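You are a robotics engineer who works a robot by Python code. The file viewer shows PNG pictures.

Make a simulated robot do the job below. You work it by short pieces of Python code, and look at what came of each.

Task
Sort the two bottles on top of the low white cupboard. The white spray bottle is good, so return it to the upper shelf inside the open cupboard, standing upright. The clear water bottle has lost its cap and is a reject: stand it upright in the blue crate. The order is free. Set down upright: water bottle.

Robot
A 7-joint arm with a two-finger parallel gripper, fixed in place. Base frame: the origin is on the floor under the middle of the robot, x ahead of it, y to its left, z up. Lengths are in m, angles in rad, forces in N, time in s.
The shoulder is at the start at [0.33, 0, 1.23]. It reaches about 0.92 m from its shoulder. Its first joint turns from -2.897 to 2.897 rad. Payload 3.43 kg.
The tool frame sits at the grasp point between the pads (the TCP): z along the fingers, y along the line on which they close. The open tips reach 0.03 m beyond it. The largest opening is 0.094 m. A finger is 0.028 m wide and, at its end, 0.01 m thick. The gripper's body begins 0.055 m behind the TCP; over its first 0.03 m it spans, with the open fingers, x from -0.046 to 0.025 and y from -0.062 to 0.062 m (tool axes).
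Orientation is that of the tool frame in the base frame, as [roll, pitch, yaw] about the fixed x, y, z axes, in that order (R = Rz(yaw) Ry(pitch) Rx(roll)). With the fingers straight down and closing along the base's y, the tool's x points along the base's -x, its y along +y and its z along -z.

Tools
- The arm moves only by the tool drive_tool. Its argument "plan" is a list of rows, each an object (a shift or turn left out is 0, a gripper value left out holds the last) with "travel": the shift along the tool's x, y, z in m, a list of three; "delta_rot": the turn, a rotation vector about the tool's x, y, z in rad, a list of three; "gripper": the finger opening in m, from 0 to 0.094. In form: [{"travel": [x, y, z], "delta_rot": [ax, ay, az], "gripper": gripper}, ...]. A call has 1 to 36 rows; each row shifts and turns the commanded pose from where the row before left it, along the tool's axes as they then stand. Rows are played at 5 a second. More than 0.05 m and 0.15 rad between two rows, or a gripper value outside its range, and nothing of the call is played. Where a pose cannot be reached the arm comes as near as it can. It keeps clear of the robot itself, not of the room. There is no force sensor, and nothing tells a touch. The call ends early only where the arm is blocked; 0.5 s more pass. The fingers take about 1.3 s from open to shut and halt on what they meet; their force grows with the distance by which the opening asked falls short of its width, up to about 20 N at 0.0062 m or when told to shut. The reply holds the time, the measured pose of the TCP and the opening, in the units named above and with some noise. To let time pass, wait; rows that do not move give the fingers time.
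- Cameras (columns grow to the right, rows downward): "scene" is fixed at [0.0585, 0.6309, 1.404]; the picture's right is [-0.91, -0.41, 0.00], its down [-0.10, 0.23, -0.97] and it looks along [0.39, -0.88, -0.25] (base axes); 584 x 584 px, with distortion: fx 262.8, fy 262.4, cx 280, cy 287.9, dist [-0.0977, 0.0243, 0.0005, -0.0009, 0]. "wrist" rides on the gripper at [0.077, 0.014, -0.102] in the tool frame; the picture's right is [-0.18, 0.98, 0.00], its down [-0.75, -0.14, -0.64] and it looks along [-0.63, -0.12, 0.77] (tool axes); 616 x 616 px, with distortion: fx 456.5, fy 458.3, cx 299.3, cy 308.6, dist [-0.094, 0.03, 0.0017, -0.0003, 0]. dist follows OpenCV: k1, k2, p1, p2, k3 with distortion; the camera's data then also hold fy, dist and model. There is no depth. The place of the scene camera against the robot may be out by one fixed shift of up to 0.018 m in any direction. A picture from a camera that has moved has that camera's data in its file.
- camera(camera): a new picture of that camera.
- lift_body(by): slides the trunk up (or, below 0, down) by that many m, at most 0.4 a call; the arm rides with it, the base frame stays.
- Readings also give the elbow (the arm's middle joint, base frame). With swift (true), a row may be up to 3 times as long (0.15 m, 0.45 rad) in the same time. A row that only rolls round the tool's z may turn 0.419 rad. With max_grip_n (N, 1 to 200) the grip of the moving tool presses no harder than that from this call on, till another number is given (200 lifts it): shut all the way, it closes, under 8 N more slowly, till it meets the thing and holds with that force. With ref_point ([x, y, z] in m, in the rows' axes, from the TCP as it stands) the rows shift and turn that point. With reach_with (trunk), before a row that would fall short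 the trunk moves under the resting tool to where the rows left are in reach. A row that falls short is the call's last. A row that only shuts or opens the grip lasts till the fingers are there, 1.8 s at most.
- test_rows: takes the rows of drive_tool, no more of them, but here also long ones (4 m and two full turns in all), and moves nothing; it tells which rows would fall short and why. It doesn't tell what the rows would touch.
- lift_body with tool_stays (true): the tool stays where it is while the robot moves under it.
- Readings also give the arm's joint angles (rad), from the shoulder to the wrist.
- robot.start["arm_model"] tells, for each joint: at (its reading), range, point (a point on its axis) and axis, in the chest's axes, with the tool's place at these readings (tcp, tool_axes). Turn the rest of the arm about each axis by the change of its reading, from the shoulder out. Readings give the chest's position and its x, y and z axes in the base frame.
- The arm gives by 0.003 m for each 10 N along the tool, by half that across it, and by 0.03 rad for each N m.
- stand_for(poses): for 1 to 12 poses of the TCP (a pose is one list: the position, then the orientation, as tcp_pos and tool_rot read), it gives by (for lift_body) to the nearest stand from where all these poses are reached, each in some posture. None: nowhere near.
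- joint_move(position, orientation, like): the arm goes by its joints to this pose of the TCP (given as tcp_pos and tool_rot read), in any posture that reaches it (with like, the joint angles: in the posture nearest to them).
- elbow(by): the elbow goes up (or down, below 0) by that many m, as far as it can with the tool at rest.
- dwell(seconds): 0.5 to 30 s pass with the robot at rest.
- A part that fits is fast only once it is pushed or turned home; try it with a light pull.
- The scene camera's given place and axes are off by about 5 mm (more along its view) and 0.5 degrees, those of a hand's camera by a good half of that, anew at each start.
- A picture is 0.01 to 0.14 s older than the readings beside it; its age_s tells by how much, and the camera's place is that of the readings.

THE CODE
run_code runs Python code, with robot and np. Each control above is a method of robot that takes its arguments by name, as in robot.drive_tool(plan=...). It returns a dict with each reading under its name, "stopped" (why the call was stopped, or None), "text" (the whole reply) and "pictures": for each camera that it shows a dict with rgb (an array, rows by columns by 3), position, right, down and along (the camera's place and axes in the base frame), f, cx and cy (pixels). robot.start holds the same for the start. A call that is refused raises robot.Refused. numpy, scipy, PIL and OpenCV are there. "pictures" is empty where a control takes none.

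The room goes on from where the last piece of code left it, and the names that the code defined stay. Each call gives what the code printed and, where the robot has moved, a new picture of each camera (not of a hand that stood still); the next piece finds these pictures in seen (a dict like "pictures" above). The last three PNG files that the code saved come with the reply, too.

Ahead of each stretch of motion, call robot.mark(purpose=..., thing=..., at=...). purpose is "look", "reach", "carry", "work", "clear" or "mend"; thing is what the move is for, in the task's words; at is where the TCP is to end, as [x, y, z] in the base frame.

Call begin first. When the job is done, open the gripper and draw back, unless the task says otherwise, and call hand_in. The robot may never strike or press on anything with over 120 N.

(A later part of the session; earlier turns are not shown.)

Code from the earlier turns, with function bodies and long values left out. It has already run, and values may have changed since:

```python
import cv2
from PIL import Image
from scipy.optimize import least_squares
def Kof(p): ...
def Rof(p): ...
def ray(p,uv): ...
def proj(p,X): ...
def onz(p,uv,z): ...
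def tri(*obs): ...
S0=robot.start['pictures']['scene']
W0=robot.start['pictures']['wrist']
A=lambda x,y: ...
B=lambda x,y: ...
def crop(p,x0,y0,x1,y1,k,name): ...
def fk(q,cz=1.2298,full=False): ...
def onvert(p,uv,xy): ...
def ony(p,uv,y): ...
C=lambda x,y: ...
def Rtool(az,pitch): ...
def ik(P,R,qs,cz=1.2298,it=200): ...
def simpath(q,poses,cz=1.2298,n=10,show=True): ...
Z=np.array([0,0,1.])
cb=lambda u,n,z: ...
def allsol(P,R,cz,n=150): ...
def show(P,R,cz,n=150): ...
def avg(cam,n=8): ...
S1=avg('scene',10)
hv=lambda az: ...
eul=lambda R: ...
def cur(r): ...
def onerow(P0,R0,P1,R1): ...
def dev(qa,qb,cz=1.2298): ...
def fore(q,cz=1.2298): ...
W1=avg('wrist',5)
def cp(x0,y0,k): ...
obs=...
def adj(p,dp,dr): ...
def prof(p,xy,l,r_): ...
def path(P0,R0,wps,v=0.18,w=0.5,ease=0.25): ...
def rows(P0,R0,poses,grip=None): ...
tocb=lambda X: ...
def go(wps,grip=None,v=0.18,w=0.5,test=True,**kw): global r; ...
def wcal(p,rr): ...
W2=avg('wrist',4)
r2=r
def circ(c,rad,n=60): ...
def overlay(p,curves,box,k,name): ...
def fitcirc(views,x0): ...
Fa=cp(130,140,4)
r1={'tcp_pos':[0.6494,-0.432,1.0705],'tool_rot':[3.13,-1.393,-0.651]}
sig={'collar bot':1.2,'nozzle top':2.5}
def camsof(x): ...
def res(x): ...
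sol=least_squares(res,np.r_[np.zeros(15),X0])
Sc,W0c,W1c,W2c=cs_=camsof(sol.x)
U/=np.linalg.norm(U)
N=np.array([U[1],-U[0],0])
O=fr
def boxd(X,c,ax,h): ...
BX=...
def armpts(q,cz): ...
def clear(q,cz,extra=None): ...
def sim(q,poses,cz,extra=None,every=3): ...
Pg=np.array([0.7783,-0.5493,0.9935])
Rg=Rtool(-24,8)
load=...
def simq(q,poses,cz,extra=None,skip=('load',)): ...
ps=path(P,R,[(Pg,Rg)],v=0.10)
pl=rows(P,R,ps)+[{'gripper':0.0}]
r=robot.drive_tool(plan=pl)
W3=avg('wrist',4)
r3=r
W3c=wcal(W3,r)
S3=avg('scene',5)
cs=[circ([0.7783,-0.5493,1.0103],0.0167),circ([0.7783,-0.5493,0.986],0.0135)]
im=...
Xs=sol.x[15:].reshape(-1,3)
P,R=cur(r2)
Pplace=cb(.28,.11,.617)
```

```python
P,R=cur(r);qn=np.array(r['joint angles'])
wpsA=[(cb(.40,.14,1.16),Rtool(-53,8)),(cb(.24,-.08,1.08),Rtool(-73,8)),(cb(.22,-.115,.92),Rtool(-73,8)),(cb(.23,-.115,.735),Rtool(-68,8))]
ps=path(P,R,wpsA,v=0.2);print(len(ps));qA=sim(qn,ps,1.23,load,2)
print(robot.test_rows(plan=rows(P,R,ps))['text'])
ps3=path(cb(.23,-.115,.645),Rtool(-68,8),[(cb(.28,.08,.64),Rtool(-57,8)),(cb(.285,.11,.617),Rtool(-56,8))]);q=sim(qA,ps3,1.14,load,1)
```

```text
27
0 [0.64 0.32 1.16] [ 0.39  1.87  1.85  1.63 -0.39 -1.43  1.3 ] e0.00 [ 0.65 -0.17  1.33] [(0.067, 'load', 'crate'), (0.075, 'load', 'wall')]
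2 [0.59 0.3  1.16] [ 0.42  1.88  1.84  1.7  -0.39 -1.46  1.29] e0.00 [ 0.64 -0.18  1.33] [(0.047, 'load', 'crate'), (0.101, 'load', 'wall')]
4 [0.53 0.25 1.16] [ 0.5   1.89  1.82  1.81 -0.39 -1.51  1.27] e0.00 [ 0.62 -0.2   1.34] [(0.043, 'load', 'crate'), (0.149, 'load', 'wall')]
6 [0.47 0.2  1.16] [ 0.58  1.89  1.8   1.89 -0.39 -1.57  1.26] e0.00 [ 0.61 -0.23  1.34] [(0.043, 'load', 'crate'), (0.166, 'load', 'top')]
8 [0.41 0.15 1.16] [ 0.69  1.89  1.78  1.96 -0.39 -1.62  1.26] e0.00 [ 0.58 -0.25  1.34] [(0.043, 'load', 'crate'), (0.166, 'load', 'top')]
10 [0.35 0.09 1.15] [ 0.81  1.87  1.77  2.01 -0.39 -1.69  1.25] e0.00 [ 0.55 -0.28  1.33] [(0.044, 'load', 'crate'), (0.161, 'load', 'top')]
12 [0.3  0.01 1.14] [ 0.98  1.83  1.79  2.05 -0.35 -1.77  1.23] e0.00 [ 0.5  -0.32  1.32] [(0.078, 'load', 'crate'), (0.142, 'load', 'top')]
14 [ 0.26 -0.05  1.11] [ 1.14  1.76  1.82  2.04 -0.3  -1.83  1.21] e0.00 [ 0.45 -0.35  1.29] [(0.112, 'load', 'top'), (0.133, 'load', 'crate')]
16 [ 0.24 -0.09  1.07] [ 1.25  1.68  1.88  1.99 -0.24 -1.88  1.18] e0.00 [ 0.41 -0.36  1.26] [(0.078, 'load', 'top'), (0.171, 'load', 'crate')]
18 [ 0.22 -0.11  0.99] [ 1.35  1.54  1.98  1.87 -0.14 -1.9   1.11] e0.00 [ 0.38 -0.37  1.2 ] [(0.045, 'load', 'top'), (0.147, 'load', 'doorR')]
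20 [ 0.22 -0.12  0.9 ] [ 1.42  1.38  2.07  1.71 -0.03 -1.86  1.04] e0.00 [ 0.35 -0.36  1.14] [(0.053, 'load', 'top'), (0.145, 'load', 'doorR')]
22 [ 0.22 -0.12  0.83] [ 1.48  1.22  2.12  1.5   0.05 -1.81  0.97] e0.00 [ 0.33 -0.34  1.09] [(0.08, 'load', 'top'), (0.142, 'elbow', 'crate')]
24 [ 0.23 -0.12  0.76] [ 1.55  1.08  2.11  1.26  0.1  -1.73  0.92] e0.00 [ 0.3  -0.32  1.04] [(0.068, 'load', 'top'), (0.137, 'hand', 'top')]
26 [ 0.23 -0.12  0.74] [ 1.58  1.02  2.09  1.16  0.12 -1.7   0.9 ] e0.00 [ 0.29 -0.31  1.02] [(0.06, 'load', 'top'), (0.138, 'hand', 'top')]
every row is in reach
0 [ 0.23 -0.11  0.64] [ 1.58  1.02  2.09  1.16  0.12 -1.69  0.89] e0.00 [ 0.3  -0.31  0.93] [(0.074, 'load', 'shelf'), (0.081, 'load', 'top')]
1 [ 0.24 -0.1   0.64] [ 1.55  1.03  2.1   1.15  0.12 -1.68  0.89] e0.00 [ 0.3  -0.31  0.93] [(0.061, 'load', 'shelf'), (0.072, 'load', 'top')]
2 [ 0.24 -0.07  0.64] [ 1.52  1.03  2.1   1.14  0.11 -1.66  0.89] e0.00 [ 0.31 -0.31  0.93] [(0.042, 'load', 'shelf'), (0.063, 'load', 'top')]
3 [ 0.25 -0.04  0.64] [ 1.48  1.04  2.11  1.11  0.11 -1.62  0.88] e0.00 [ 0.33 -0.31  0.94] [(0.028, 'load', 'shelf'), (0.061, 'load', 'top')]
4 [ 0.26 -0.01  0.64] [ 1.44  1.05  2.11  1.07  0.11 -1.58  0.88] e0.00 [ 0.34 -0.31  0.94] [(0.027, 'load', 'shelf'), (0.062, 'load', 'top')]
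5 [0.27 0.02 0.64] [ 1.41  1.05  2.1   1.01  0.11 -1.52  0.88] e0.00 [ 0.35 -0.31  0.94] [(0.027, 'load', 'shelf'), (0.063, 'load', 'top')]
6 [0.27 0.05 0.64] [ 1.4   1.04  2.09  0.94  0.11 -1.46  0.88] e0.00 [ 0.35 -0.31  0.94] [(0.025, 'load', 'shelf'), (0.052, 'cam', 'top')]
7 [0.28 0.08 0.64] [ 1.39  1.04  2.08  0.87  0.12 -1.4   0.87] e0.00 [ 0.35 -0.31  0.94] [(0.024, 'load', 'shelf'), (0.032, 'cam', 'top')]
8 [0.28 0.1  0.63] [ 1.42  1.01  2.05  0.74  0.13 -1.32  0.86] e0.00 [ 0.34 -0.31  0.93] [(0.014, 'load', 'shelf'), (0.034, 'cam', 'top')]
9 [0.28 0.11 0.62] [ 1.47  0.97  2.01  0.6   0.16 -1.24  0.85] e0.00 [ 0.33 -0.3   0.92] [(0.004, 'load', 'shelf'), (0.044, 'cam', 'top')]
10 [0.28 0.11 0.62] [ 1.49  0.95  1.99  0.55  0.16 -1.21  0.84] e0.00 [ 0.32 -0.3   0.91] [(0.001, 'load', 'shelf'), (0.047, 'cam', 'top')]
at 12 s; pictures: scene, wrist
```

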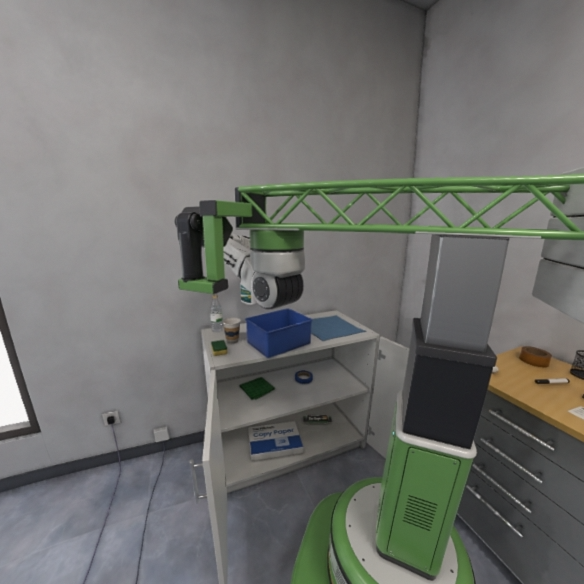

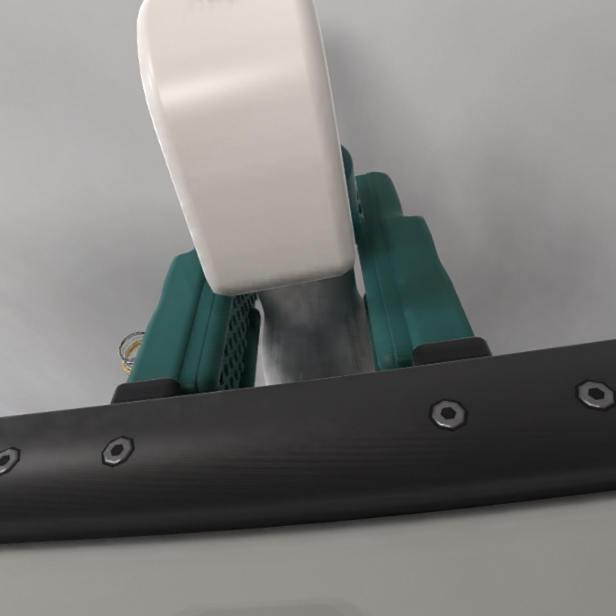

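```python
robot.mark(purpose='carry',thing='white spray bottle',at=[float(v) for v in Pplace])
wpsA[-1]=(cb(.23,-.115,.755),Rtool(-68,8))
go(wpsA,v=0.2,test=False)
W4=robot.camera(camera='wrist')['pictures']['wrist'];r4=r
if r['stopped'] is None and np.linalg.norm(cur(r)[0]-wpsA[-1][0])<0.01 and r['opening']>0.025:
    r=robot.lift_body(by=-0.11);print(r['text'])
Image.fromarray(W4['rgb']).save('a.png')
```

```text
time_s: 18.1
tcp_pos: [0.1494, -0.5353, 0.7614]
tool_rot: [3.095, -1.426, -1.146]
opening: 0.0341
joint angles: [1.553, 1.073, 2.093, 1.269, 0.103, -1.745, 0.92]
elbow: [0.3034, -0.3163, 1.0399]
joints allow a turn about the tool's z of: [2.443, -4.538]
trunk travel left (down, up): [-0.425, 0.185]
chest position: [0.3301, 0.0001, 1.2308]
chest axes: [[1.0, 0.0, -0.0001], [0.0, 1.0, 0.0002], [0.0001, -0.0002, 1.0]]
time_s: 20.1
tcp_pos: [0.1492, -0.5363, 0.6509]
tool_rot: [3.095, -1.426, -1.148]
opening: 0.0341
joint angles: [1.557, 1.082, 2.103, 1.269, 0.087, -1.745, 0.909]
elbow: [0.3027, -0.3197, 0.9294]
trunk travel left (down, up): [-0.315, 0.295]
chest position: [0.3303, -0.0, 1.1204]
chest axes: [[1.0, 0.0, -0.0001], [0.0, 1.0, 0.0003], [0.0001, -0.0003, 1.0]]
at 20 s; pictures: scene, wrist, a.png
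```

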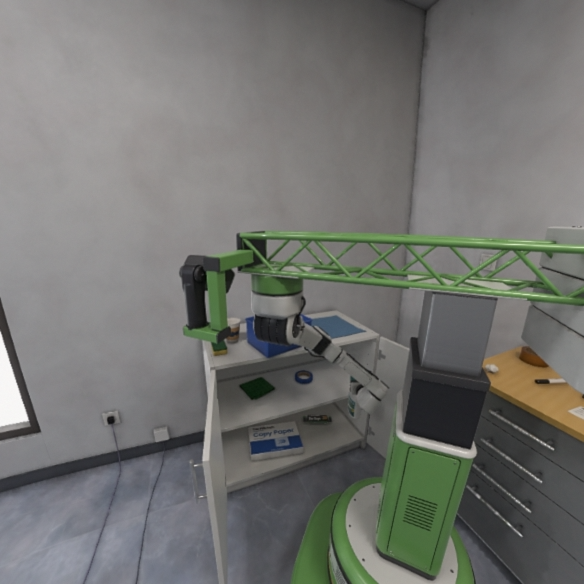

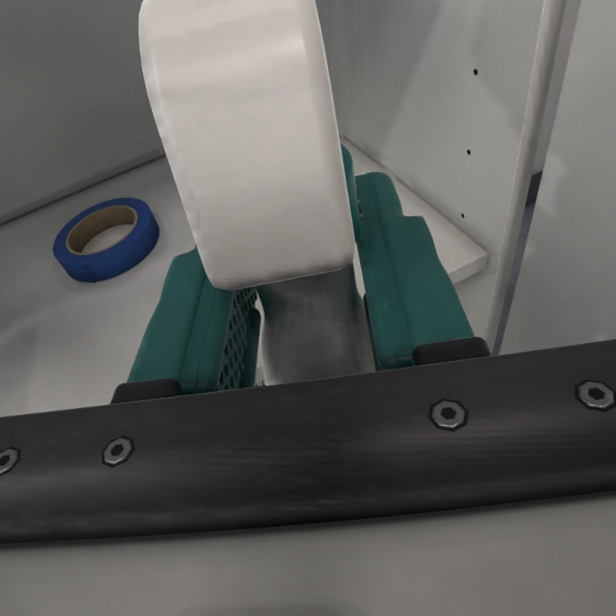

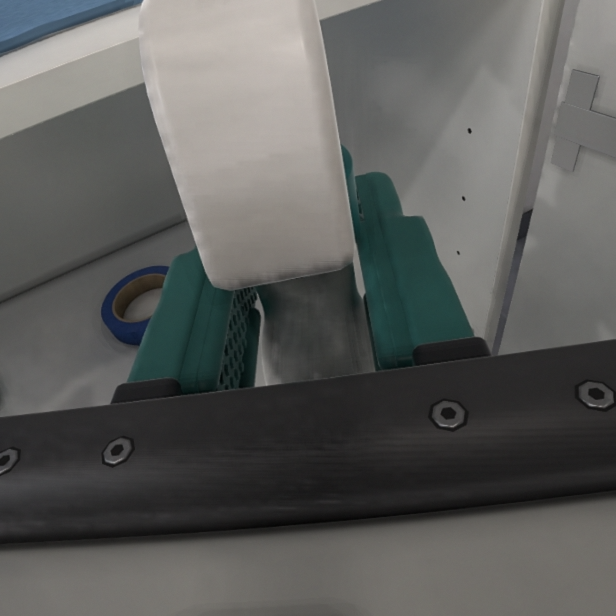

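```python
W5=avg('wrist',4);r5=r;W5c=wcal(W5,r);W4c=wcal(W4,r4);S5=avg('scene',5)
crop(W5,400,180,560,340,6,'a.png');crop(W0,90,0,210,110,8,'b.png');crop(S5,290,320,410,440,9,'c.png')
```

```text
at 20 s; pictures: a.png, b.png, c.png
```

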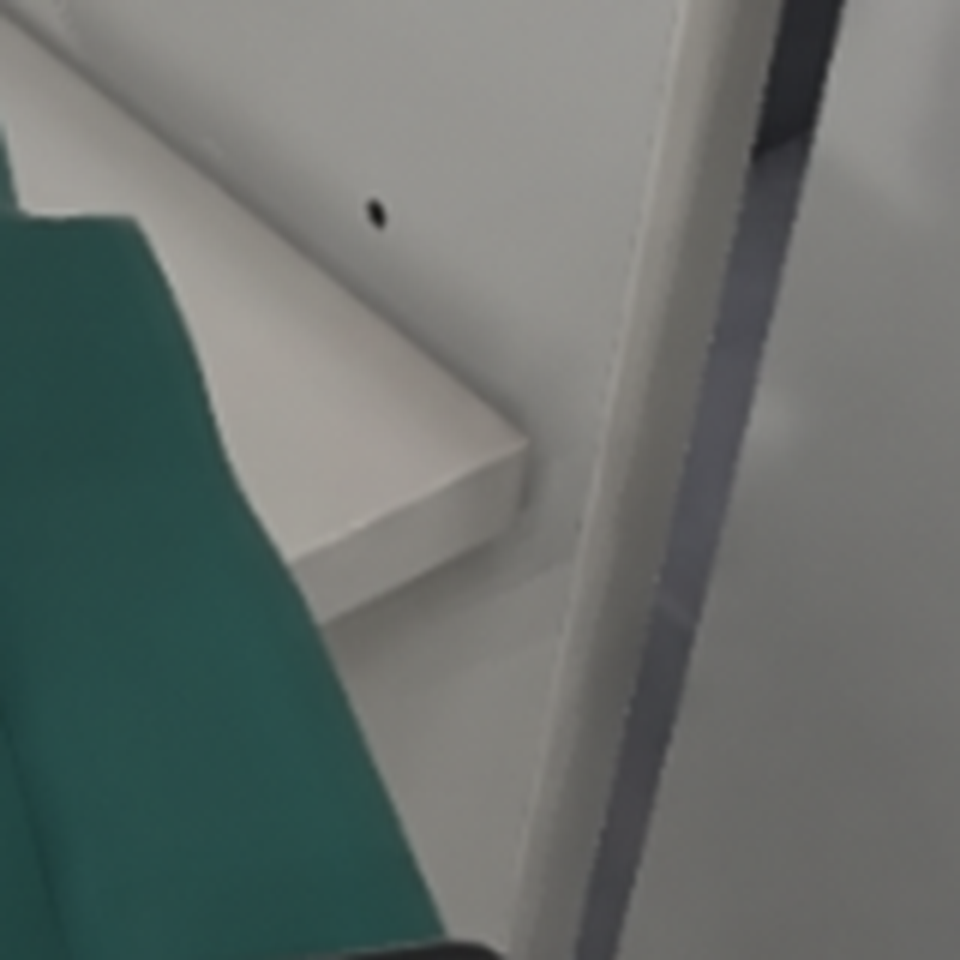

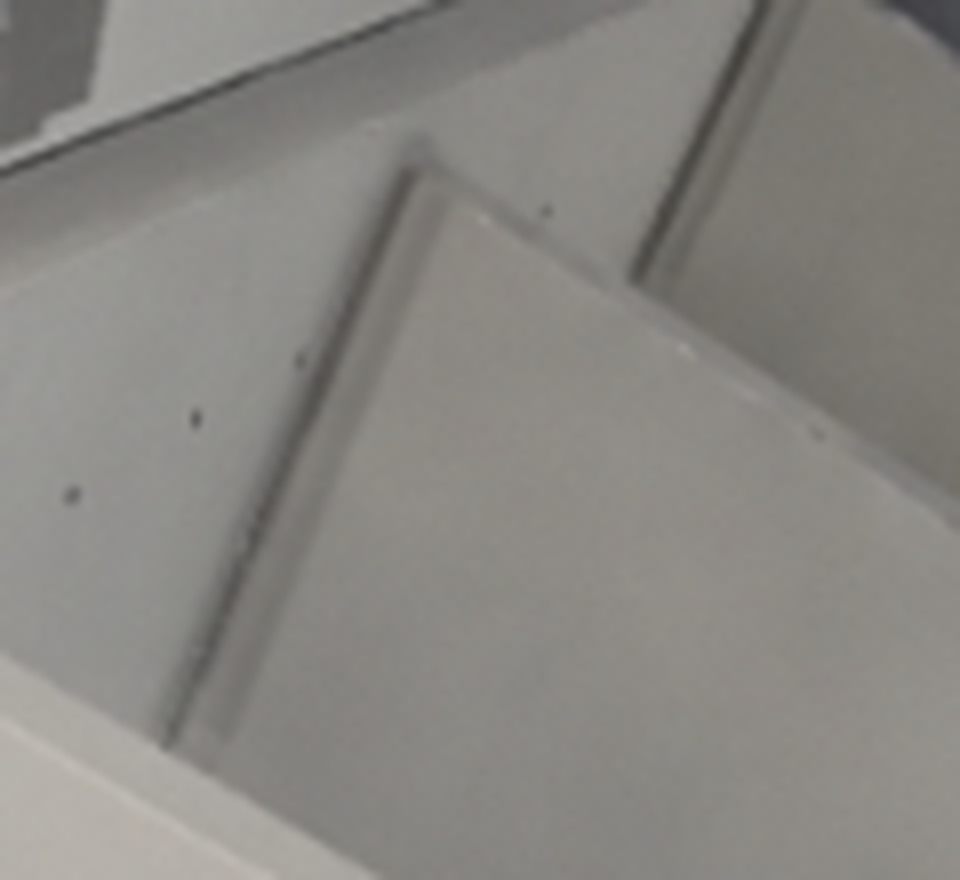

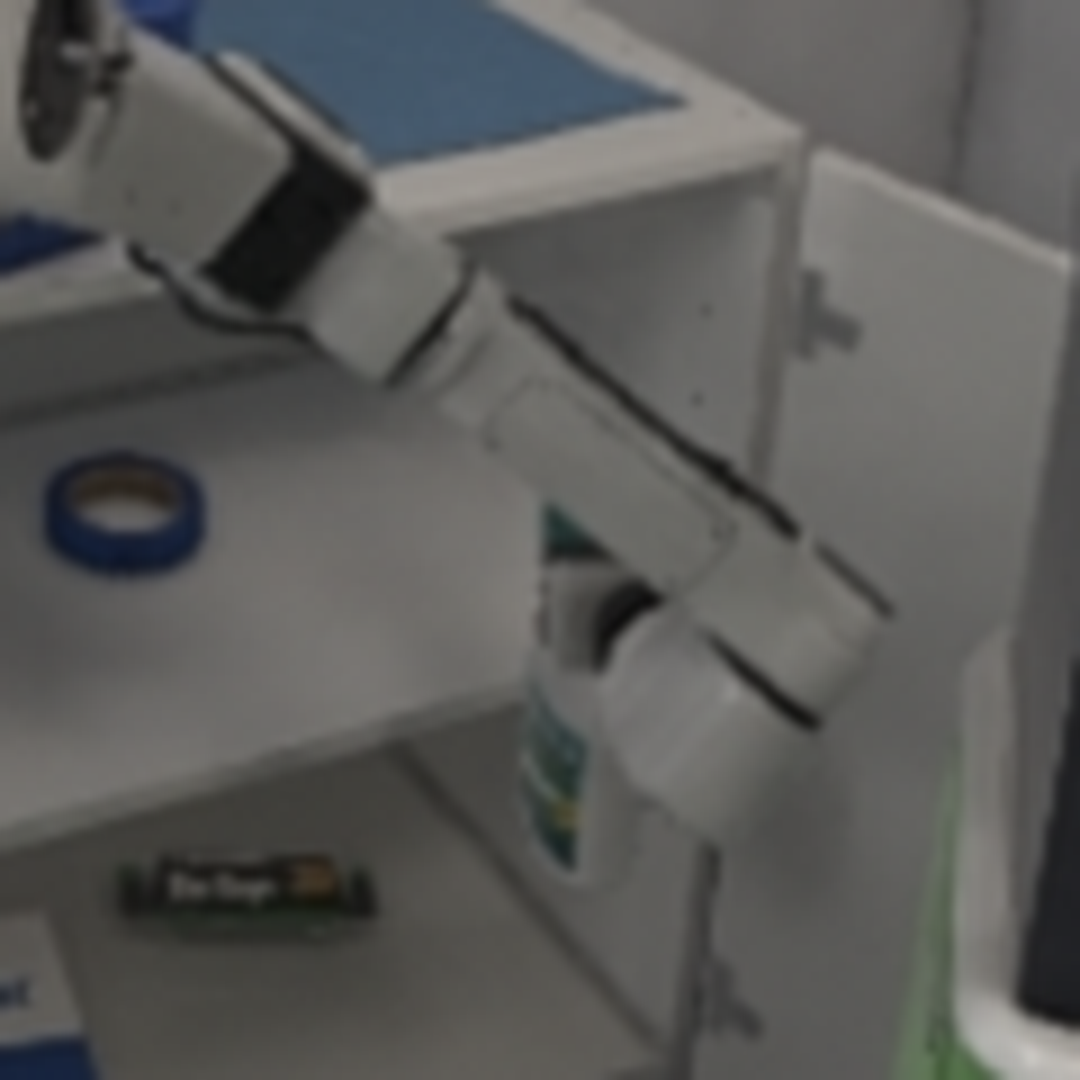

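```python
Ea=cp(400,180,6);Eb=cp(90,0,8);Ec=cp(290,320,9)
def dark(p,uv,rad=4):
    g=p['rgb'].astype(float).mean(2);x,y=int(round(uv[0])),int(round(uv[1]));w=g[y-rad:y+rad+1,x-rad:x+rad+1];w=np.clip(np.median(w)-w-6,0,None)
    yy,xx=np.mgrid[y-rad:y+rad+1,x-rad:x+rad+1];return (float((w*xx).sum()/w.sum()),float((w*yy).sum()/w.sum()))
cams=[S0,W0,W1,W2,W4,W5];rs_=[None,robot.start,r1,r2,r4,r5];Rt=[None]+[cur(x)[1] for x in rs_[1:]];Pt=[None]+[cur(x)[0] for x in rs_[1:]]
obs['shelf fr']=[(0,B(795,487)),(1,Eb(420,172)),(5,Ea(527,440))]
obs['h1']=[(0,Ec(706,308)),(1,Eb(72,495)),(4,dark(W4,(469,131))),(5,dark(W5,(475,72)))]
obs['h2']=[(0,Ec(697,399)),(1,Eb(195,418)),(4,dark(W4,(463,198))),(5,dark(W5,(469,152)))]
obs['h3']=[(1,Eb(301,358)),(4,dark(W4,(458,252))),(5,dark(W5,(463,216)))]
for k in('h1','h2','h3'):print(k,tri(*[([Sc,W0c,W1c,W2c,W4c,W5c][i],uv) for i,uv in obs[k]]))
X0=np.concatenate([tri(*[(cams[i],uv) for i,uv in o])[0] for o in obs.values()])
sol=least_squares(res,np.r_[np.zeros(15),X0]);print(sol.cost,sol.x[:15])
Sc,W0c,W1c,W2c,W4c,W5c=cs_=camsof(sol.x);calx=sol.x[:12].copy()
for (n,o),X in zip(obs.items(),sol.x[15:].reshape(-1,3)):print(n,X,np.round(tocb(X),3),[np.round(proj(cs_[i],X)[0]-uv,1) for i,uv in o])
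def onn(p,uv,n=0):
    o,d=ray(p,uv);return tocb(o+d*((O+n*N-o)@N)/(d@N))
print('top edges',[onn(W4c,uv) for uv in[(0,90),(135,39),(0,138),(140,86),(370,3)]])
print('tape',[tocb(onz(W5c,uv,0.428)) for uv in[(95,282),(150,252)]])
```

```text
h1 (array([ 0.1229, -0.7939,  0.6417]), [0.0209, 0.0074, 0.0218, 0.0376])
h2 (array([ 0.1225, -0.7899,  0.582 ]), [0.0175, 0.0049, 0.0203, 0.0352])
h3 (array([ 0.1234, -0.7996,  0.5006]), [0.0046, 0.0265, 0.0229])
627.1329505195812 [-0.0163  0.0242  0.011   0.0089 -0.0018  0.0017  0.0038  0.0055 -0.0077
  0.0432 -0.0194  0.0102  0.0011  0.0051 -0.003 ]
cloth fr [ 0.1582 -0.8376  0.7754] [0.019 0.098 0.775] [array([ 0.4, -0.7]), array([0.9, 0.3])]
cloth fl [ 0.3634 -0.6052  0.7784] [0.328 0.082 0.778] [array([-0.9, -0.6]), array([-0.5, -3.2])]
cloth br [ 0.3934 -1.0568  0.7754] [0.027 0.42  0.775] [array([-1.2, -2.5]), array([ 0.8, -5.6])]
corner [ 0.0775 -0.8252  0.7739] [-0.029  0.032  0.774] [array([ 1.3, -1.1]), array([1.6, 1.4])]
crate b [ 0.4178 -0.55    0.7802] [0.406 0.082 0.78 ] [array([-1.1, -0.4]), array([-1. , -3.8])]
shelf fr [ 0.1067 -0.8462  0.3689] [-0.023  0.067  0.369] [array([ 0.1, -1.9]), array([-2.7, -2.2]), array([-2. ,  4.6])]
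collar bot [ 0.7952 -0.5526  0.9992] [0.668 0.354 0.999] [array([ 2. , -0.5]), array([-1.8, -1.2]), array([0.6, 0.8])]
nozzle top [ 0.8622 -0.5858  1.0575] [0.691 0.425 1.058] [array([0. , 0.1]), array([-0., -0.])]
ring [ 0.9344 -0.4585  0.9986] [0.833 0.387 0.999] [array([ 0.6, -0.6]), array([-3.2, -1.8]), array([1.6, 1.9])]
wbase [ 0.9407 -0.4587  0.7828] [0.837 0.392 0.783] [array([0.4, 2.1]), array([-0.4, -2.7])]
water [ 0.9273 -0.4582  0.9347] [0.828 0.382 0.935] [array([0.1, 0.2]), array([-0. , -0.1])]
hb1 [ 0.7579 -0.5277  1.0243] [0.66  0.31  1.024] [array([-0.5, -2.1]), array([0.1, 1.1])]
hb2 [ 0.7527 -0.5522  1.0226] [0.639 0.323 1.023] [array([-0.3, -1.6]), array([0.1, 0.8])]
h1 [ 0.1373 -0.8716  0.5826] [-0.02   0.107  0.583] [array([-0.6,  3.1]), array([-13.3,   9.8]), array([-0.5, 31.5]), array([  0.8, -21.8])]
h2 [ 0.1376 -0.8703  0.5067] [-0.019  0.106  0.507] [array([-0.9,  3.7]), array([-8.3,  6.9]), array([ 0., 23.]), array([  1.1, -19.6])]
h3 [ 0.14   -0.8808  0.4136] [-0.025  0.115  0.414] [array([-6.6,  4.6]), array([-0.3, 19.5]), array([  0.3, -12. ])]
top edges [array([0.301 , 0.    , 0.8071]), array([0.2434, 0.    , 0.8065]), array([ 0.3122, -0.    ,  0.7904]), array([0.2493, 0.    , 0.7885]), array([ 0.1347, -0.    ,  0.7882])]
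tape [array([0.3848, 0.2315, 0.428 ]), array([0.3146, 0.2414, 0.428 ])]
at 20 s; pictures: none, as the robot has not moved
```

```python
def onu(p,uv,u=0.018):
    o,d=ray(p,uv);return tocb(o+d*((O+u*U-o)@U)/(d@U))
hs=[x for k in('h1','h2','h3') for x in obs.pop(k)]
X0=np.concatenate([tri(*[(cams[i],uv) for i,uv in o])[0] for o in obs.values()])
sol=least_squares(res,np.r_[np.zeros(15),X0]);print(sol.cost,sol.x[:15])
cs_=camsof(sol.x)
for i,uv in hs:print(i,np.round(uv,1),onu(cs_[i],uv))
for (n,o),X in zip(obs.items(),sol.x[15:].reshape(-1,3)):print(n,X,np.round(tocb(X),3),[np.round(proj(cs_[i],X)[0]-uv,1) for i,uv in o])
```

```text
19.063610597940524 [-0.0118 -0.0068 -0.0086 -0.0073  0.0003 -0.0031 -0.0023 -0.0017  0.0008
  0.0018 -0.0046  0.0019  0.0003  0.0024 -0.0005]
0 [368.  353.8] [0.018  0.0523 0.6653]
1 [98.6 61.4] [0.018  0.0496 0.6054]
4 [469.1 130.4] [0.018  0.0533 0.6588]
5 [475.2  71.6] [0.018  0.0509 0.5959]
0 [367.  363.9] [0.018  0.0512 0.6004]
1 [113.9  51.8] [0.018  0.0494 0.5425]
4 [463.2 198.1] [0.018  0.0533 0.5938]
5 [468.3 151.7] [0.018  0.051  0.5313]
1 [127.2  44.3] [0.018  0.0507 0.4776]
4 [457.9 252.4] [0.018  0.0535 0.5287]
5 [462.3 215.3] [0.018  0.0512 0.4663]
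cloth fr [ 0.1476 -0.7896  0.8099] [0.045 0.057 0.81 ] [array([0.4, 0.4]), array([-0. ,  0.9])]
cloth fl [ 0.3387 -0.5828  0.8084] [0.327 0.049 0.808] [array([ 0.1, -0.1]), array([0.2, 0.3])]
cloth br [ 0.3573 -0.9765  0.8099] [0.059 0.338 0.81 ] [array([-0.3,  0.1]), array([-0.4, -0.7])]
corner [ 0.075  -0.7799  0.8083] [ 0.002 -0.002  0.808] [array([ 0.6, -0.2]), array([0.4, 0.8])]
crate b [ 0.3907 -0.5319  0.8091] [0.4   0.05  0.809] [array([0.1, 0.1]), array([0. , 0.2])]
shelf fr [ 0.0982 -0.7822  0.4424] [0.016 0.017 0.442] [array([-0.1, -1. ]), array([-1.1, -1.5]), array([-0.8,  1.9])]
collar bot [ 0.7783 -0.549   1.0093] [0.659 0.339 1.009] [array([ 0. , -0.3]), array([-0. ,  0.6]), array([ 0. , -0.2])]
nozzle top [ 0.8211 -0.5671  1.0711] [0.676 0.382 1.071] [array([0.1, 0.3]), array([-0., -0.])]
ring [ 0.9173 -0.4723  1.0024] [0.811 0.385 1.002] [array([-0.4, -0.2]), array([ 1. , -0.8]), array([-0.4,  0.7])]
wbase [ 0.9144 -0.4712  0.8093] [0.81  0.382 0.809] [array([0. , 0.1]), array([-0.1, -0.1])]
water [ 0.9189 -0.4724  0.9399] [0.812 0.386 0.94 ] [array([0. , 0.1]), array([-0. , -0.1])]
hb1 [ 0.7501 -0.5272  1.0283] [0.655 0.304 1.028] [array([0.1, 0.3]), array([-0. , -0.1])]
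hb2 [ 0.7399 -0.5458  1.0301] [0.634 0.309 1.03 ] [array([0.2, 1.6]), array([-0. , -0.7])]
at 20 s; pictures: none, as the robot has not moved
```

```python
obs['h0']=[hs[0],hs[2]];obs['h1']=[hs[4],hs[1],hs[6],hs[3]];obs['h2']=[hs[5],hs[9],hs[7]];obs['h3']=[hs[8],hs[10]]
sig['shelf fr']=1.0
X0=np.concatenate([tri(*[(cams[i],uv) for i,uv in o])[0] for o in obs.values()])
sol=least_squares(res,np.r_[np.zeros(15),X0]);print(sol.cost,sol.x[:15])
Sc,W0c,W1c,W2c,W4c,W5c=cs_=camsof(sol.x);calx=sol.x[:12].copy()
for (n,o),X in zip(obs.items(),sol.x[15:].reshape(-1,3)):print(n,X,np.round(tocb(X),4),[np.round(proj(cs_[i],X)[0]-uv,1) for i,uv in o])
print('top edges',[onn(W4c,uv,-0.001) for uv in[(0,90),(135,39),(0,138),(140,86),(370,3)]])
print('tape',[tocb(onz(W5c,uv,0.44)) for uv in[(95,282),(150,252)]])
print('shelf edge',[tocb(onz(W0c,uv,0.44)) for uv in [(144,22),(310,127),(440,221)]])
```

```text
18.44752080281793 [-0.0111 -0.0053 -0.006  -0.0046 -0.     -0.004  -0.0025 -0.0021  0.0012
  0.0001 -0.0038  0.0009  0.0003  0.0023 -0.0003]
cloth fr [ 0.1478 -0.7897  0.8078] [0.0456 0.0573 0.8078] [array([0.3, 0.3]), array([-0. ,  0.7])]
cloth fl [ 0.3392 -0.5823  0.8066] [0.3277 0.0488 0.8066] [array([ 0.1, -0.1]), array([0.2, 0.2])]
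cloth br [ 0.3577 -0.9761  0.8079] [0.0594 0.3377 0.8079] [array([-0.4, -0. ]), array([-0.4, -0.9])]
corner [ 0.0751 -0.7801  0.8061] [ 0.0016 -0.0013  0.8061] [array([ 0.5, -0.2]), array([0.5, 0.7])]
crate b [ 0.3913 -0.5312  0.8074] [0.4006 0.0503 0.8074] [array([0. , 0.1]), array([-0. ,  0.2])]
shelf fr [ 0.0981 -0.7789  0.4469] [0.0186 0.0142 0.4469] [array([-0. , -1.9]), array([-0.8, -1.3]), array([-0.8,  1.2])]
collar bot [ 0.778  -0.549   1.0095] [0.6586 0.339  1.0095] [array([ 0.2, -0.5]), array([-0.1,  0.8]), array([ 0.1, -0.3])]
nozzle top [ 0.8233 -0.569   1.0703] [0.676  0.3853 1.0703] [array([0.1, 0.2]), array([-0., -0.])]
ring [ 0.9181 -0.4727  1.002 ] [0.8111 0.3857 1.002 ] [array([-0.2, -0.3]), array([ 0.6, -0.7]), array([-0.2,  0.7])]
wbase [ 0.9168 -0.4726  0.8072] [0.8102 0.3846 0.8072] [array([0.1, 0.1]), array([-0.2, -0.2])]
water [ 0.9185 -0.473   0.9402] [0.8111 0.3861 0.9402] [array([0. , 0.1]), array([-0. , -0.1])]
hb1 [ 0.7498 -0.5272  1.0285] [0.6544 0.3035 1.0285] [array([0.1, 0.5]), array([-0. , -0.2])]
hb2 [ 0.7393 -0.5454  1.0306] [0.634  0.3088 1.0306] [array([0.2, 1.8]), array([-0. , -0.8])]
h0 [ 0.1199 -0.7088  0.7123] [ 0.0839 -0.0193  0.7123] [array([-0.1, -0. ]), array([0.1, 0. ])]
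h1 [ 0.1243 -0.8067  0.5953] [0.017  0.0523 0.5953] [array([-0.1,  0.2]), array([0.4, 0.1]), array([ 1.3, -0.8]), array([-0.8,  0.3])]
h2 [ 0.1243 -0.807   0.5302] [0.0168 0.0526 0.5302] [array([0.4, 0.2]), array([ 1.2, -0.6]), array([-0.8,  0.4])]
h3 [ 0.1242 -0.808   0.4647] [0.016  0.0532 0.4647] [array([-0.1, -0.5]), array([-0.3, -0.1])]
top edges [array([ 0.2922, -0.001 ,  0.8033]), array([ 0.2381, -0.001 ,  0.8034]), array([ 0.3022, -0.001 ,  0.7877]), array([ 0.2433, -0.001 ,  0.7864]), array([ 0.1323, -0.001 ,  0.7869])]
tape [array([0.3569, 0.223 , 0.44  ]), array([0.2907, 0.2316, 0.44  ])]
shelf edge [array([0.0222, 0.0167, 0.44  ]), array([0.3372, 0.011 , 0.44  ]), array([0.6652, 0.0178, 0.44  ])]
at 20 s; pictures: none, as the robot has not moved
```

```python
BX['shelf']=(cb(.45,.228,.438),[U,N,Z],[.45,.214,.009]);BX['top']=(cb(.45,.22,.796),[U,N,Z],[.45,.222,.01])
P,R=cur(r);print(tocb(P))
wpsB=[(cb(.25,-.02,.658),Rtool(-61,8)),(cb(.265,.11,.652),Rtool(-53,8))]
ps=path(P,R,wpsB,v=0.15)
q=np.array(r['joint angles'])
for P_,R_ in ps+[(cb(.265,.11,.633),Rtool(-53,8))]:
    q,e=ik(P_,R_,q,1.1204);print(np.round(tocb(P_),3),np.round(q,2),clear(q,1.1204,load)[:4])
```

```text
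[ 0.2276 -0.1191  0.6509]
[ 0.229 -0.115  0.651] [ 1.55  1.08  2.1   1.27  0.09 -1.74  0.91] [(0.07, 'load', 'shelf'), (0.08, 'load', 'top'), (0.125, 'elbow', 'crate'), (0.127, 'elbow', 'top')]
[ 0.231 -0.105  0.653] [ 1.54  1.09  2.11  1.26  0.08 -1.74  0.91] [(0.06, 'load', 'shelf'), (0.072, 'load', 'top'), (0.12, 'elbow', 'crate'), (0.124, 'elbow', 'top')]
[ 0.236 -0.086  0.655] [ 1.51  1.1   2.11  1.26  0.08 -1.72  0.91] [(0.043, 'load', 'shelf'), (0.06, 'load', 'top'), (0.112, 'elbow', 'crate'), (0.118, 'upper', 'crate')]
[ 0.242 -0.061  0.657] [ 1.47  1.11  2.11  1.24  0.07 -1.7   0.91] [(0.024, 'load', 'shelf'), (0.051, 'load', 'top'), (0.102, 'elbow', 'crate'), (0.108, 'upper', 'crate')]
[ 0.248 -0.033  0.658] [ 1.44  1.11  2.11  1.2   0.06 -1.67  0.91] [(0.021, 'load', 'shelf'), (0.05, 'load', 'top'), (0.093, 'elbow', 'crate'), (0.099, 'upper', 'crate')]
[ 0.252 -0.006  0.658] [ 1.42  1.12  2.1   1.16  0.06 -1.63  0.92] [(0.021, 'load', 'shelf'), (0.05, 'load', 'top'), (0.086, 'elbow', 'crate'), (0.09, 'cam', 'top')]
[0.257 0.022 0.658] [ 1.4   1.12  2.09  1.1   0.06 -1.58  0.92] [(0.021, 'load', 'shelf'), (0.05, 'load', 'top'), (0.065, 'cam', 'top'), (0.082, 'elbow', 'crate')]
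[0.26  0.05  0.657] [ 1.39  1.11  2.08  1.02  0.05 -1.52  0.93] [(0.02, 'load', 'shelf'), (0.043, 'cam', 'top'), (0.051, 'load', 'top'), (0.073, 'fore', 'top')]
[0.263 0.076 0.655] [ 1.39  1.1   2.06  0.93  0.05 -1.46  0.93] [(0.019, 'load', 'shelf'), (0.025, 'cam', 'top'), (0.053, 'load', 'top'), (0.061, 'fore', 'top')]
[0.264 0.095 0.654] [ 1.41  1.09  2.03  0.85  0.06 -1.41  0.94] [(0.013, 'cam', 'top'), (0.017, 'load', 'shelf'), (0.051, 'fore', 'top'), (0.054, 'load', 'top')]
[0.265 0.106 0.652] [ 1.42  1.08  2.02  0.79  0.06 -1.37  0.94] [(0.013, 'cam', 'top'), (0.016, 'load', 'shelf'), (0.046, 'fore', 'top'), (0.056, 'load', 'top')]
[0.265 0.11  0.652] [ 1.42  1.08  2.01  0.77  0.06 -1.36  0.94] [(0.014, 'cam', 'top'), (0.016, 'load', 'shelf'), (0.043, 'fore', 'top'), (0.056, 'load', 'top')]
[0.265 0.11  0.633] [ 1.49  1.03  1.97  0.63  0.09 -1.29  0.92] [(-0.003, 'load', 'shelf'), (0.033, 'cam', 'top'), (0.051, 'fore', 'top'), (0.069, 'wrist', 'top')]
at 20 s; pictures: none, as the robot has not moved
```

```python
Pplace=cb(.265,.105,.635)
robot.mark(purpose='carry',thing='white spray bottle',at=[float(v) for v in Pplace])
wpsB=[(cb(.25,-.02,.656),Rtool(-61,7)),(cb(.265,.105,.649),Rtool(-53,6.8))]
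go(wpsB,v=0.15,test=False);print(tocb(cur(r)[0]))
```

```text
time_s: 23.0
tcp_pos: [0.3339, -0.6657, 0.6483]
tool_rot: [-3.124, -1.453, -0.942]
opening: 0.0341
joint angles: [1.429, 1.059, 1.993, 0.766, 0.098, -1.379, 0.939]
elbow: [0.3408, -0.3182, 0.9242]
joints allow a turn about the tool's z of: [2.269, -4.363]
trunk travel left (down, up): [-0.315, 0.295]
chest position: [0.3299, -0.0, 1.1197]
chest axes: [[1.0, 0.0, -0.0002], [0.0, 1.0, 0.0003], [0.0002, -0.0003, 1.0]]
[0.2644 0.1034 0.6483]
at 23 s; pictures: scene, wrist
```

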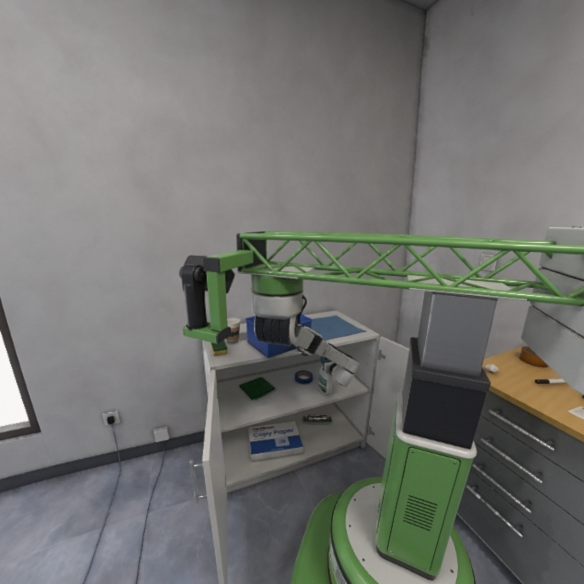

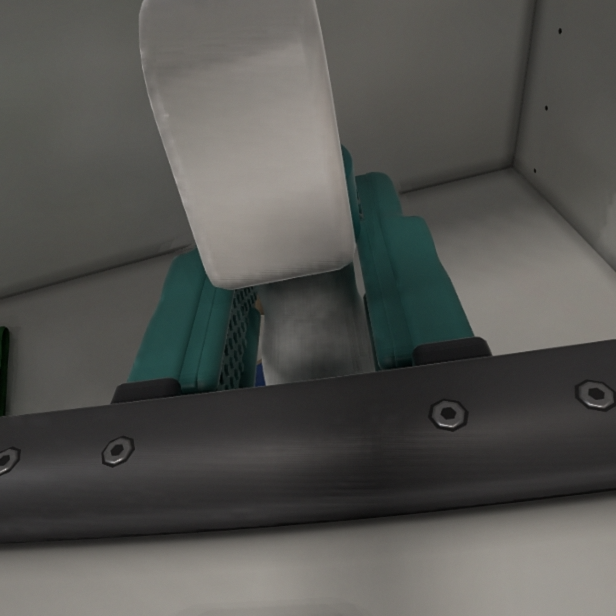

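```python
W6=avg('wrist',4);r6=r;W6c=wcal(W6,r);S6=avg('scene',6)
print('holes',[onu(W6c,dark(W6,uv),0.0168) for uv in [(560,31),(546,108),(534,171)]])
def seam(p,xs,f,rad=6):
    g=cv2.GaussianBlur(p['rgb'].astype(np.float32).mean(2),(0,0),0.8);out=[]
    for x in xs:
        y=int(f(x));col=g[y-rad:y+rad+1,x];i=int(np.argmin(col));out.append((x,y-rad+i))
    return out
lin=lambda a,b:(lambda x:a[1]+(x-a[0])*(b[1]-a[1])/(b[0]-a[0]))
sd=seam(W6,[520,550,580,610],lin((513,165),(616,270)));print(sd,[onu(W6c,uv,0.0168) for uv in sd])
bk6=seam(W6,[10,80,150],lin((0,298),(190,246)))+seam(W6,[420,460,500],lin((402,193),(513,165)))
bk5=seam(W5,[10,60,110,155],lin((0,223),(163,155)));bk4=seam(W4,[10,60,110,170],lin((0,301),(185,220)))
for zz in(0.44,0.447,0.454):
    print(zz,[np.round([tocb(onz(p,uv,zz))[1] for uv in b],3) for p,b in[(W6c,bk6),(W5c,bk5),(W4c,bk4)]])
print('corner',tri((W6c,(513,165)),(Sc,B(652,350))),tocb(onz(W6c,(513,165),.447)))
crop(S6,290,330,380,420,12,'a.png');crop(W6,456,100,616,300,5,'b.png')
```

```text
holes [array([0.0168, 0.3711, 0.597 ]), array([0.0168, 0.371 , 0.5331]), array([0.0168, 0.3711, 0.4689])]
[(520, 173), (550, 203), (580, 233), (610, 264)] [array([0.0168, 0.3947, 0.4526]), array([0.0168, 0.3372, 0.4522]), array([0.0168, 0.2882, 0.4522]), array([0.0168, 0.2454, 0.4518])]
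0.44 [array([0.435, 0.433, 0.433, 0.429, 0.429, 0.428]), array([0.443, 0.441, 0.442, 0.44 ]), array([0.436, 0.437, 0.435, 0.436])]
0.447 [array([0.425, 0.423, 0.423, 0.419, 0.42 , 0.418]), array([0.428, 0.425, 0.427, 0.425]), array([0.425, 0.426, 0.424, 0.425])]
0.454 [array([0.415, 0.413, 0.413, 0.409, 0.41 , 0.408]), array([0.412, 0.41 , 0.412, 0.41 ]), array([0.414, 0.415, 0.413, 0.414])]
corner (array([ 0.3656, -0.9986,  0.4897]), [0.0, 0.0]) [0.0107 0.4196 0.447 ]
at 23 s; pictures: a.png, b.png
```

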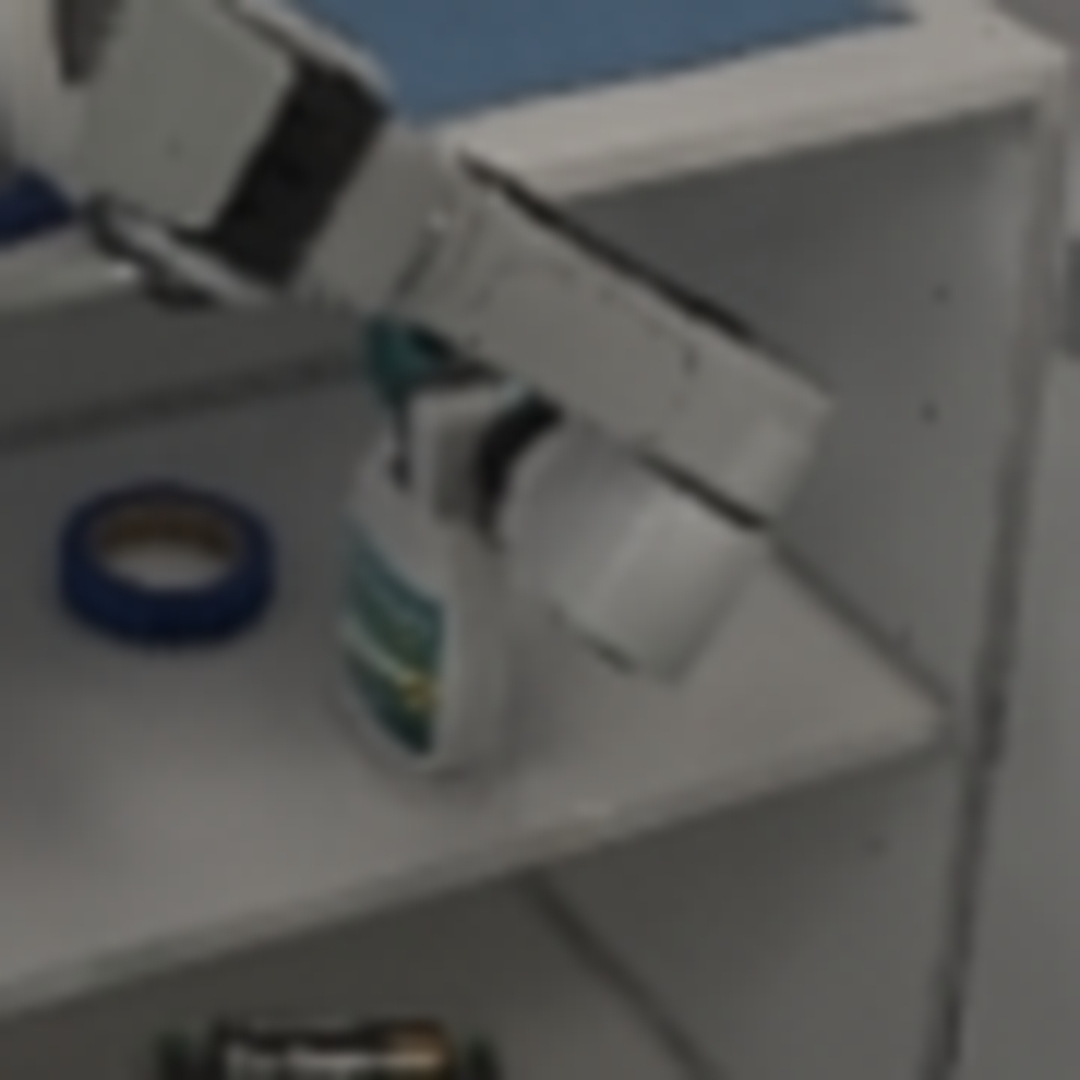

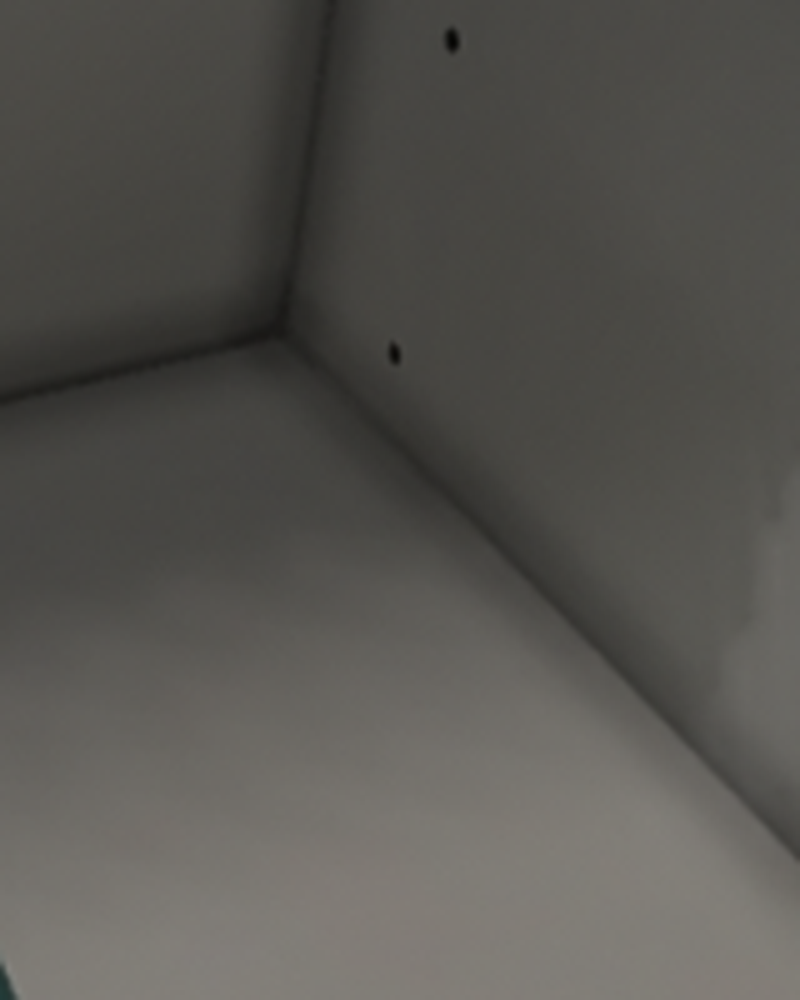

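```python
P,R=cur(r)
robot.mark(purpose='carry',thing='white spray bottle',at=[float(v) for v in P-0.009*Z])
pl=[{'travel':[float(v) for v in R.T@(-d*Z)]} for d in(0.003,0.003,0.002,0.001)]
r=robot.drive_tool(plan=pl);print(r['text'])
W7=avg('wrist',3)
Image.fromarray(np.concatenate([cv2.resize(np.clip(w['rgb'][130:390,180:400]*1.5,0,255).astype(np.uint8),None,fx=3,fy=3,interpolation=cv2.INTER_CUBIC) for w in(W6,W7)],1)).save('a.png')
```

```text
time_s: 23.9
tcp_pos: [0.3357, -0.6662, 0.6419]
tool_rot: [-3.121, -1.458, -0.942]
opening: 0.0341
joint angles: [1.452, 1.04, 1.977, 0.712, 0.113, -1.354, 0.93]
elbow: [0.3336, -0.3129, 0.9184]
joints allow a turn about the tool's z of: [2.269, -4.363]
trunk travel left (down, up): [-0.315, 0.295]
chest position: [0.3298, 0.0002, 1.1199]
chest axes: [[1.0, 0.0001, -0.0001], [-0.0001, 1.0, 0.0001], [0.0001, -0.0001, 1.0]]
at 24 s; pictures: scene, wrist, a.png
```

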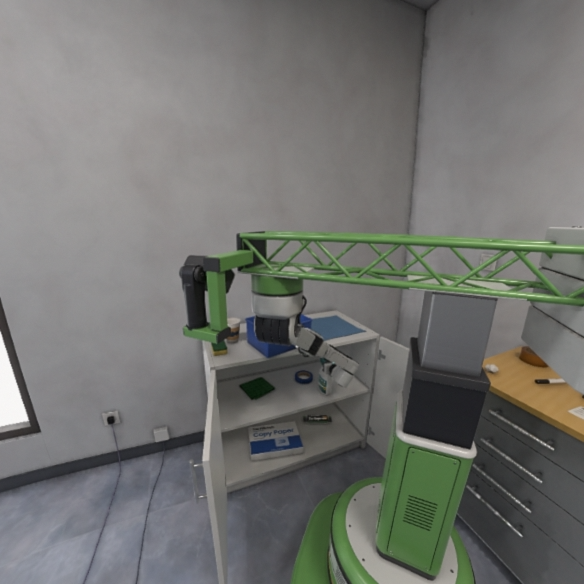

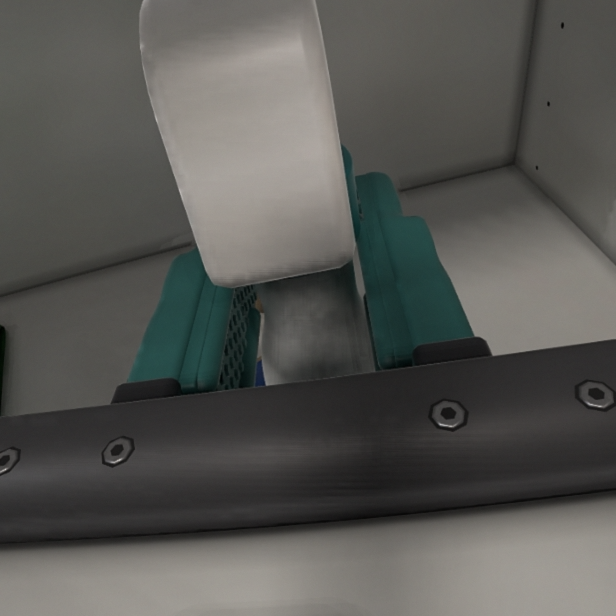

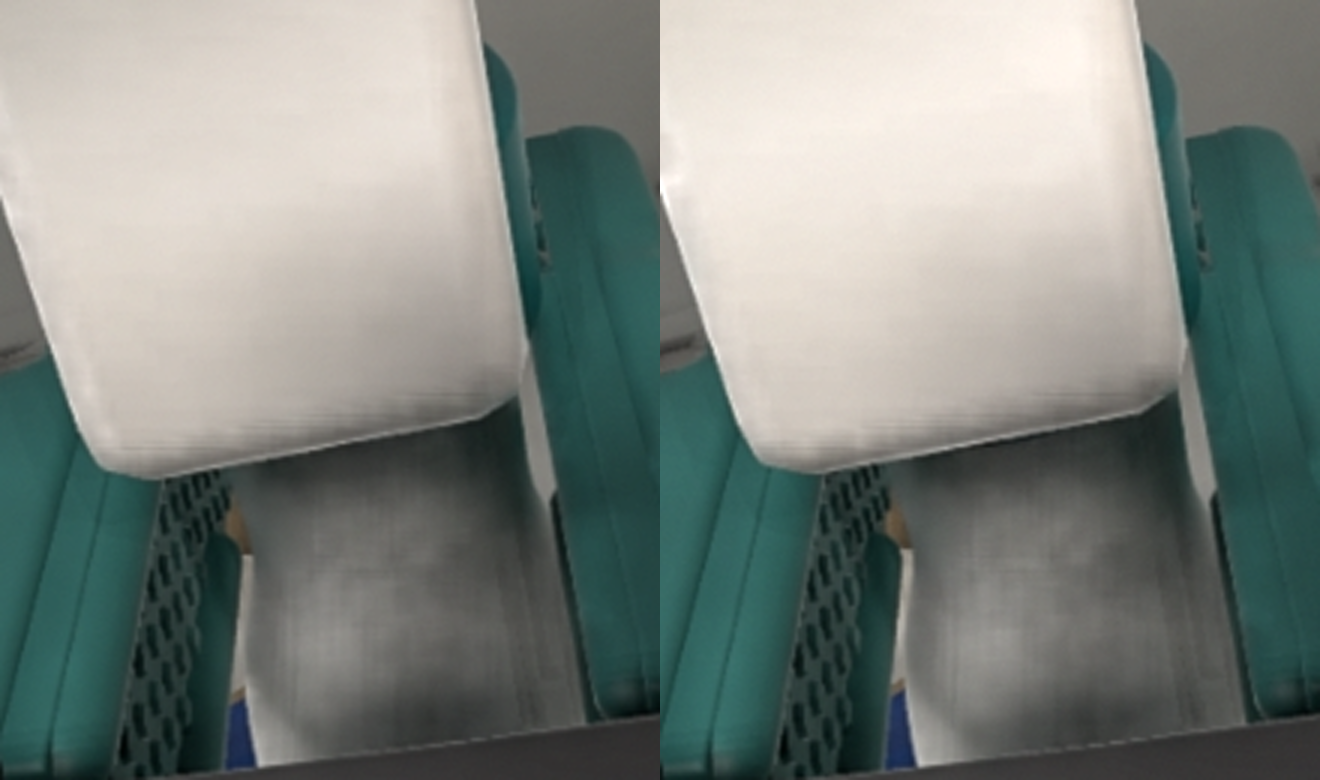

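```python
W3c=wcal(W3,r3)
print('back edge',[tocb(onz(W1c,uv,0.806)) for uv in[(240,272),(460,257),(610,250)]])
crop(S1,0,400,220,520,6,'b.png')
wx=np.array([0.9183,-0.4728])
cw=[circ([*wx,z_],rad) for z_,rad in[(1.016,0.0128),(1.002,0.0167),(0.99,0.0125),(0.9402,0.029),(0.925,0.032),(0.90,0.031)]]
overlay(W3c,cw,(0,100,200,400),4,'a.png')
overlay(W1c,cw+[circ([*wx,0.815],0.032)],(90,100,290,350),5,'c.png')
```

```text
back edge [array([0.7925, 0.4328, 0.806 ]), array([0.5511, 0.433 , 0.806 ]), array([0.4017, 0.4301, 0.806 ])]
at 24 s; pictures: b.png, a.png, c.png
```

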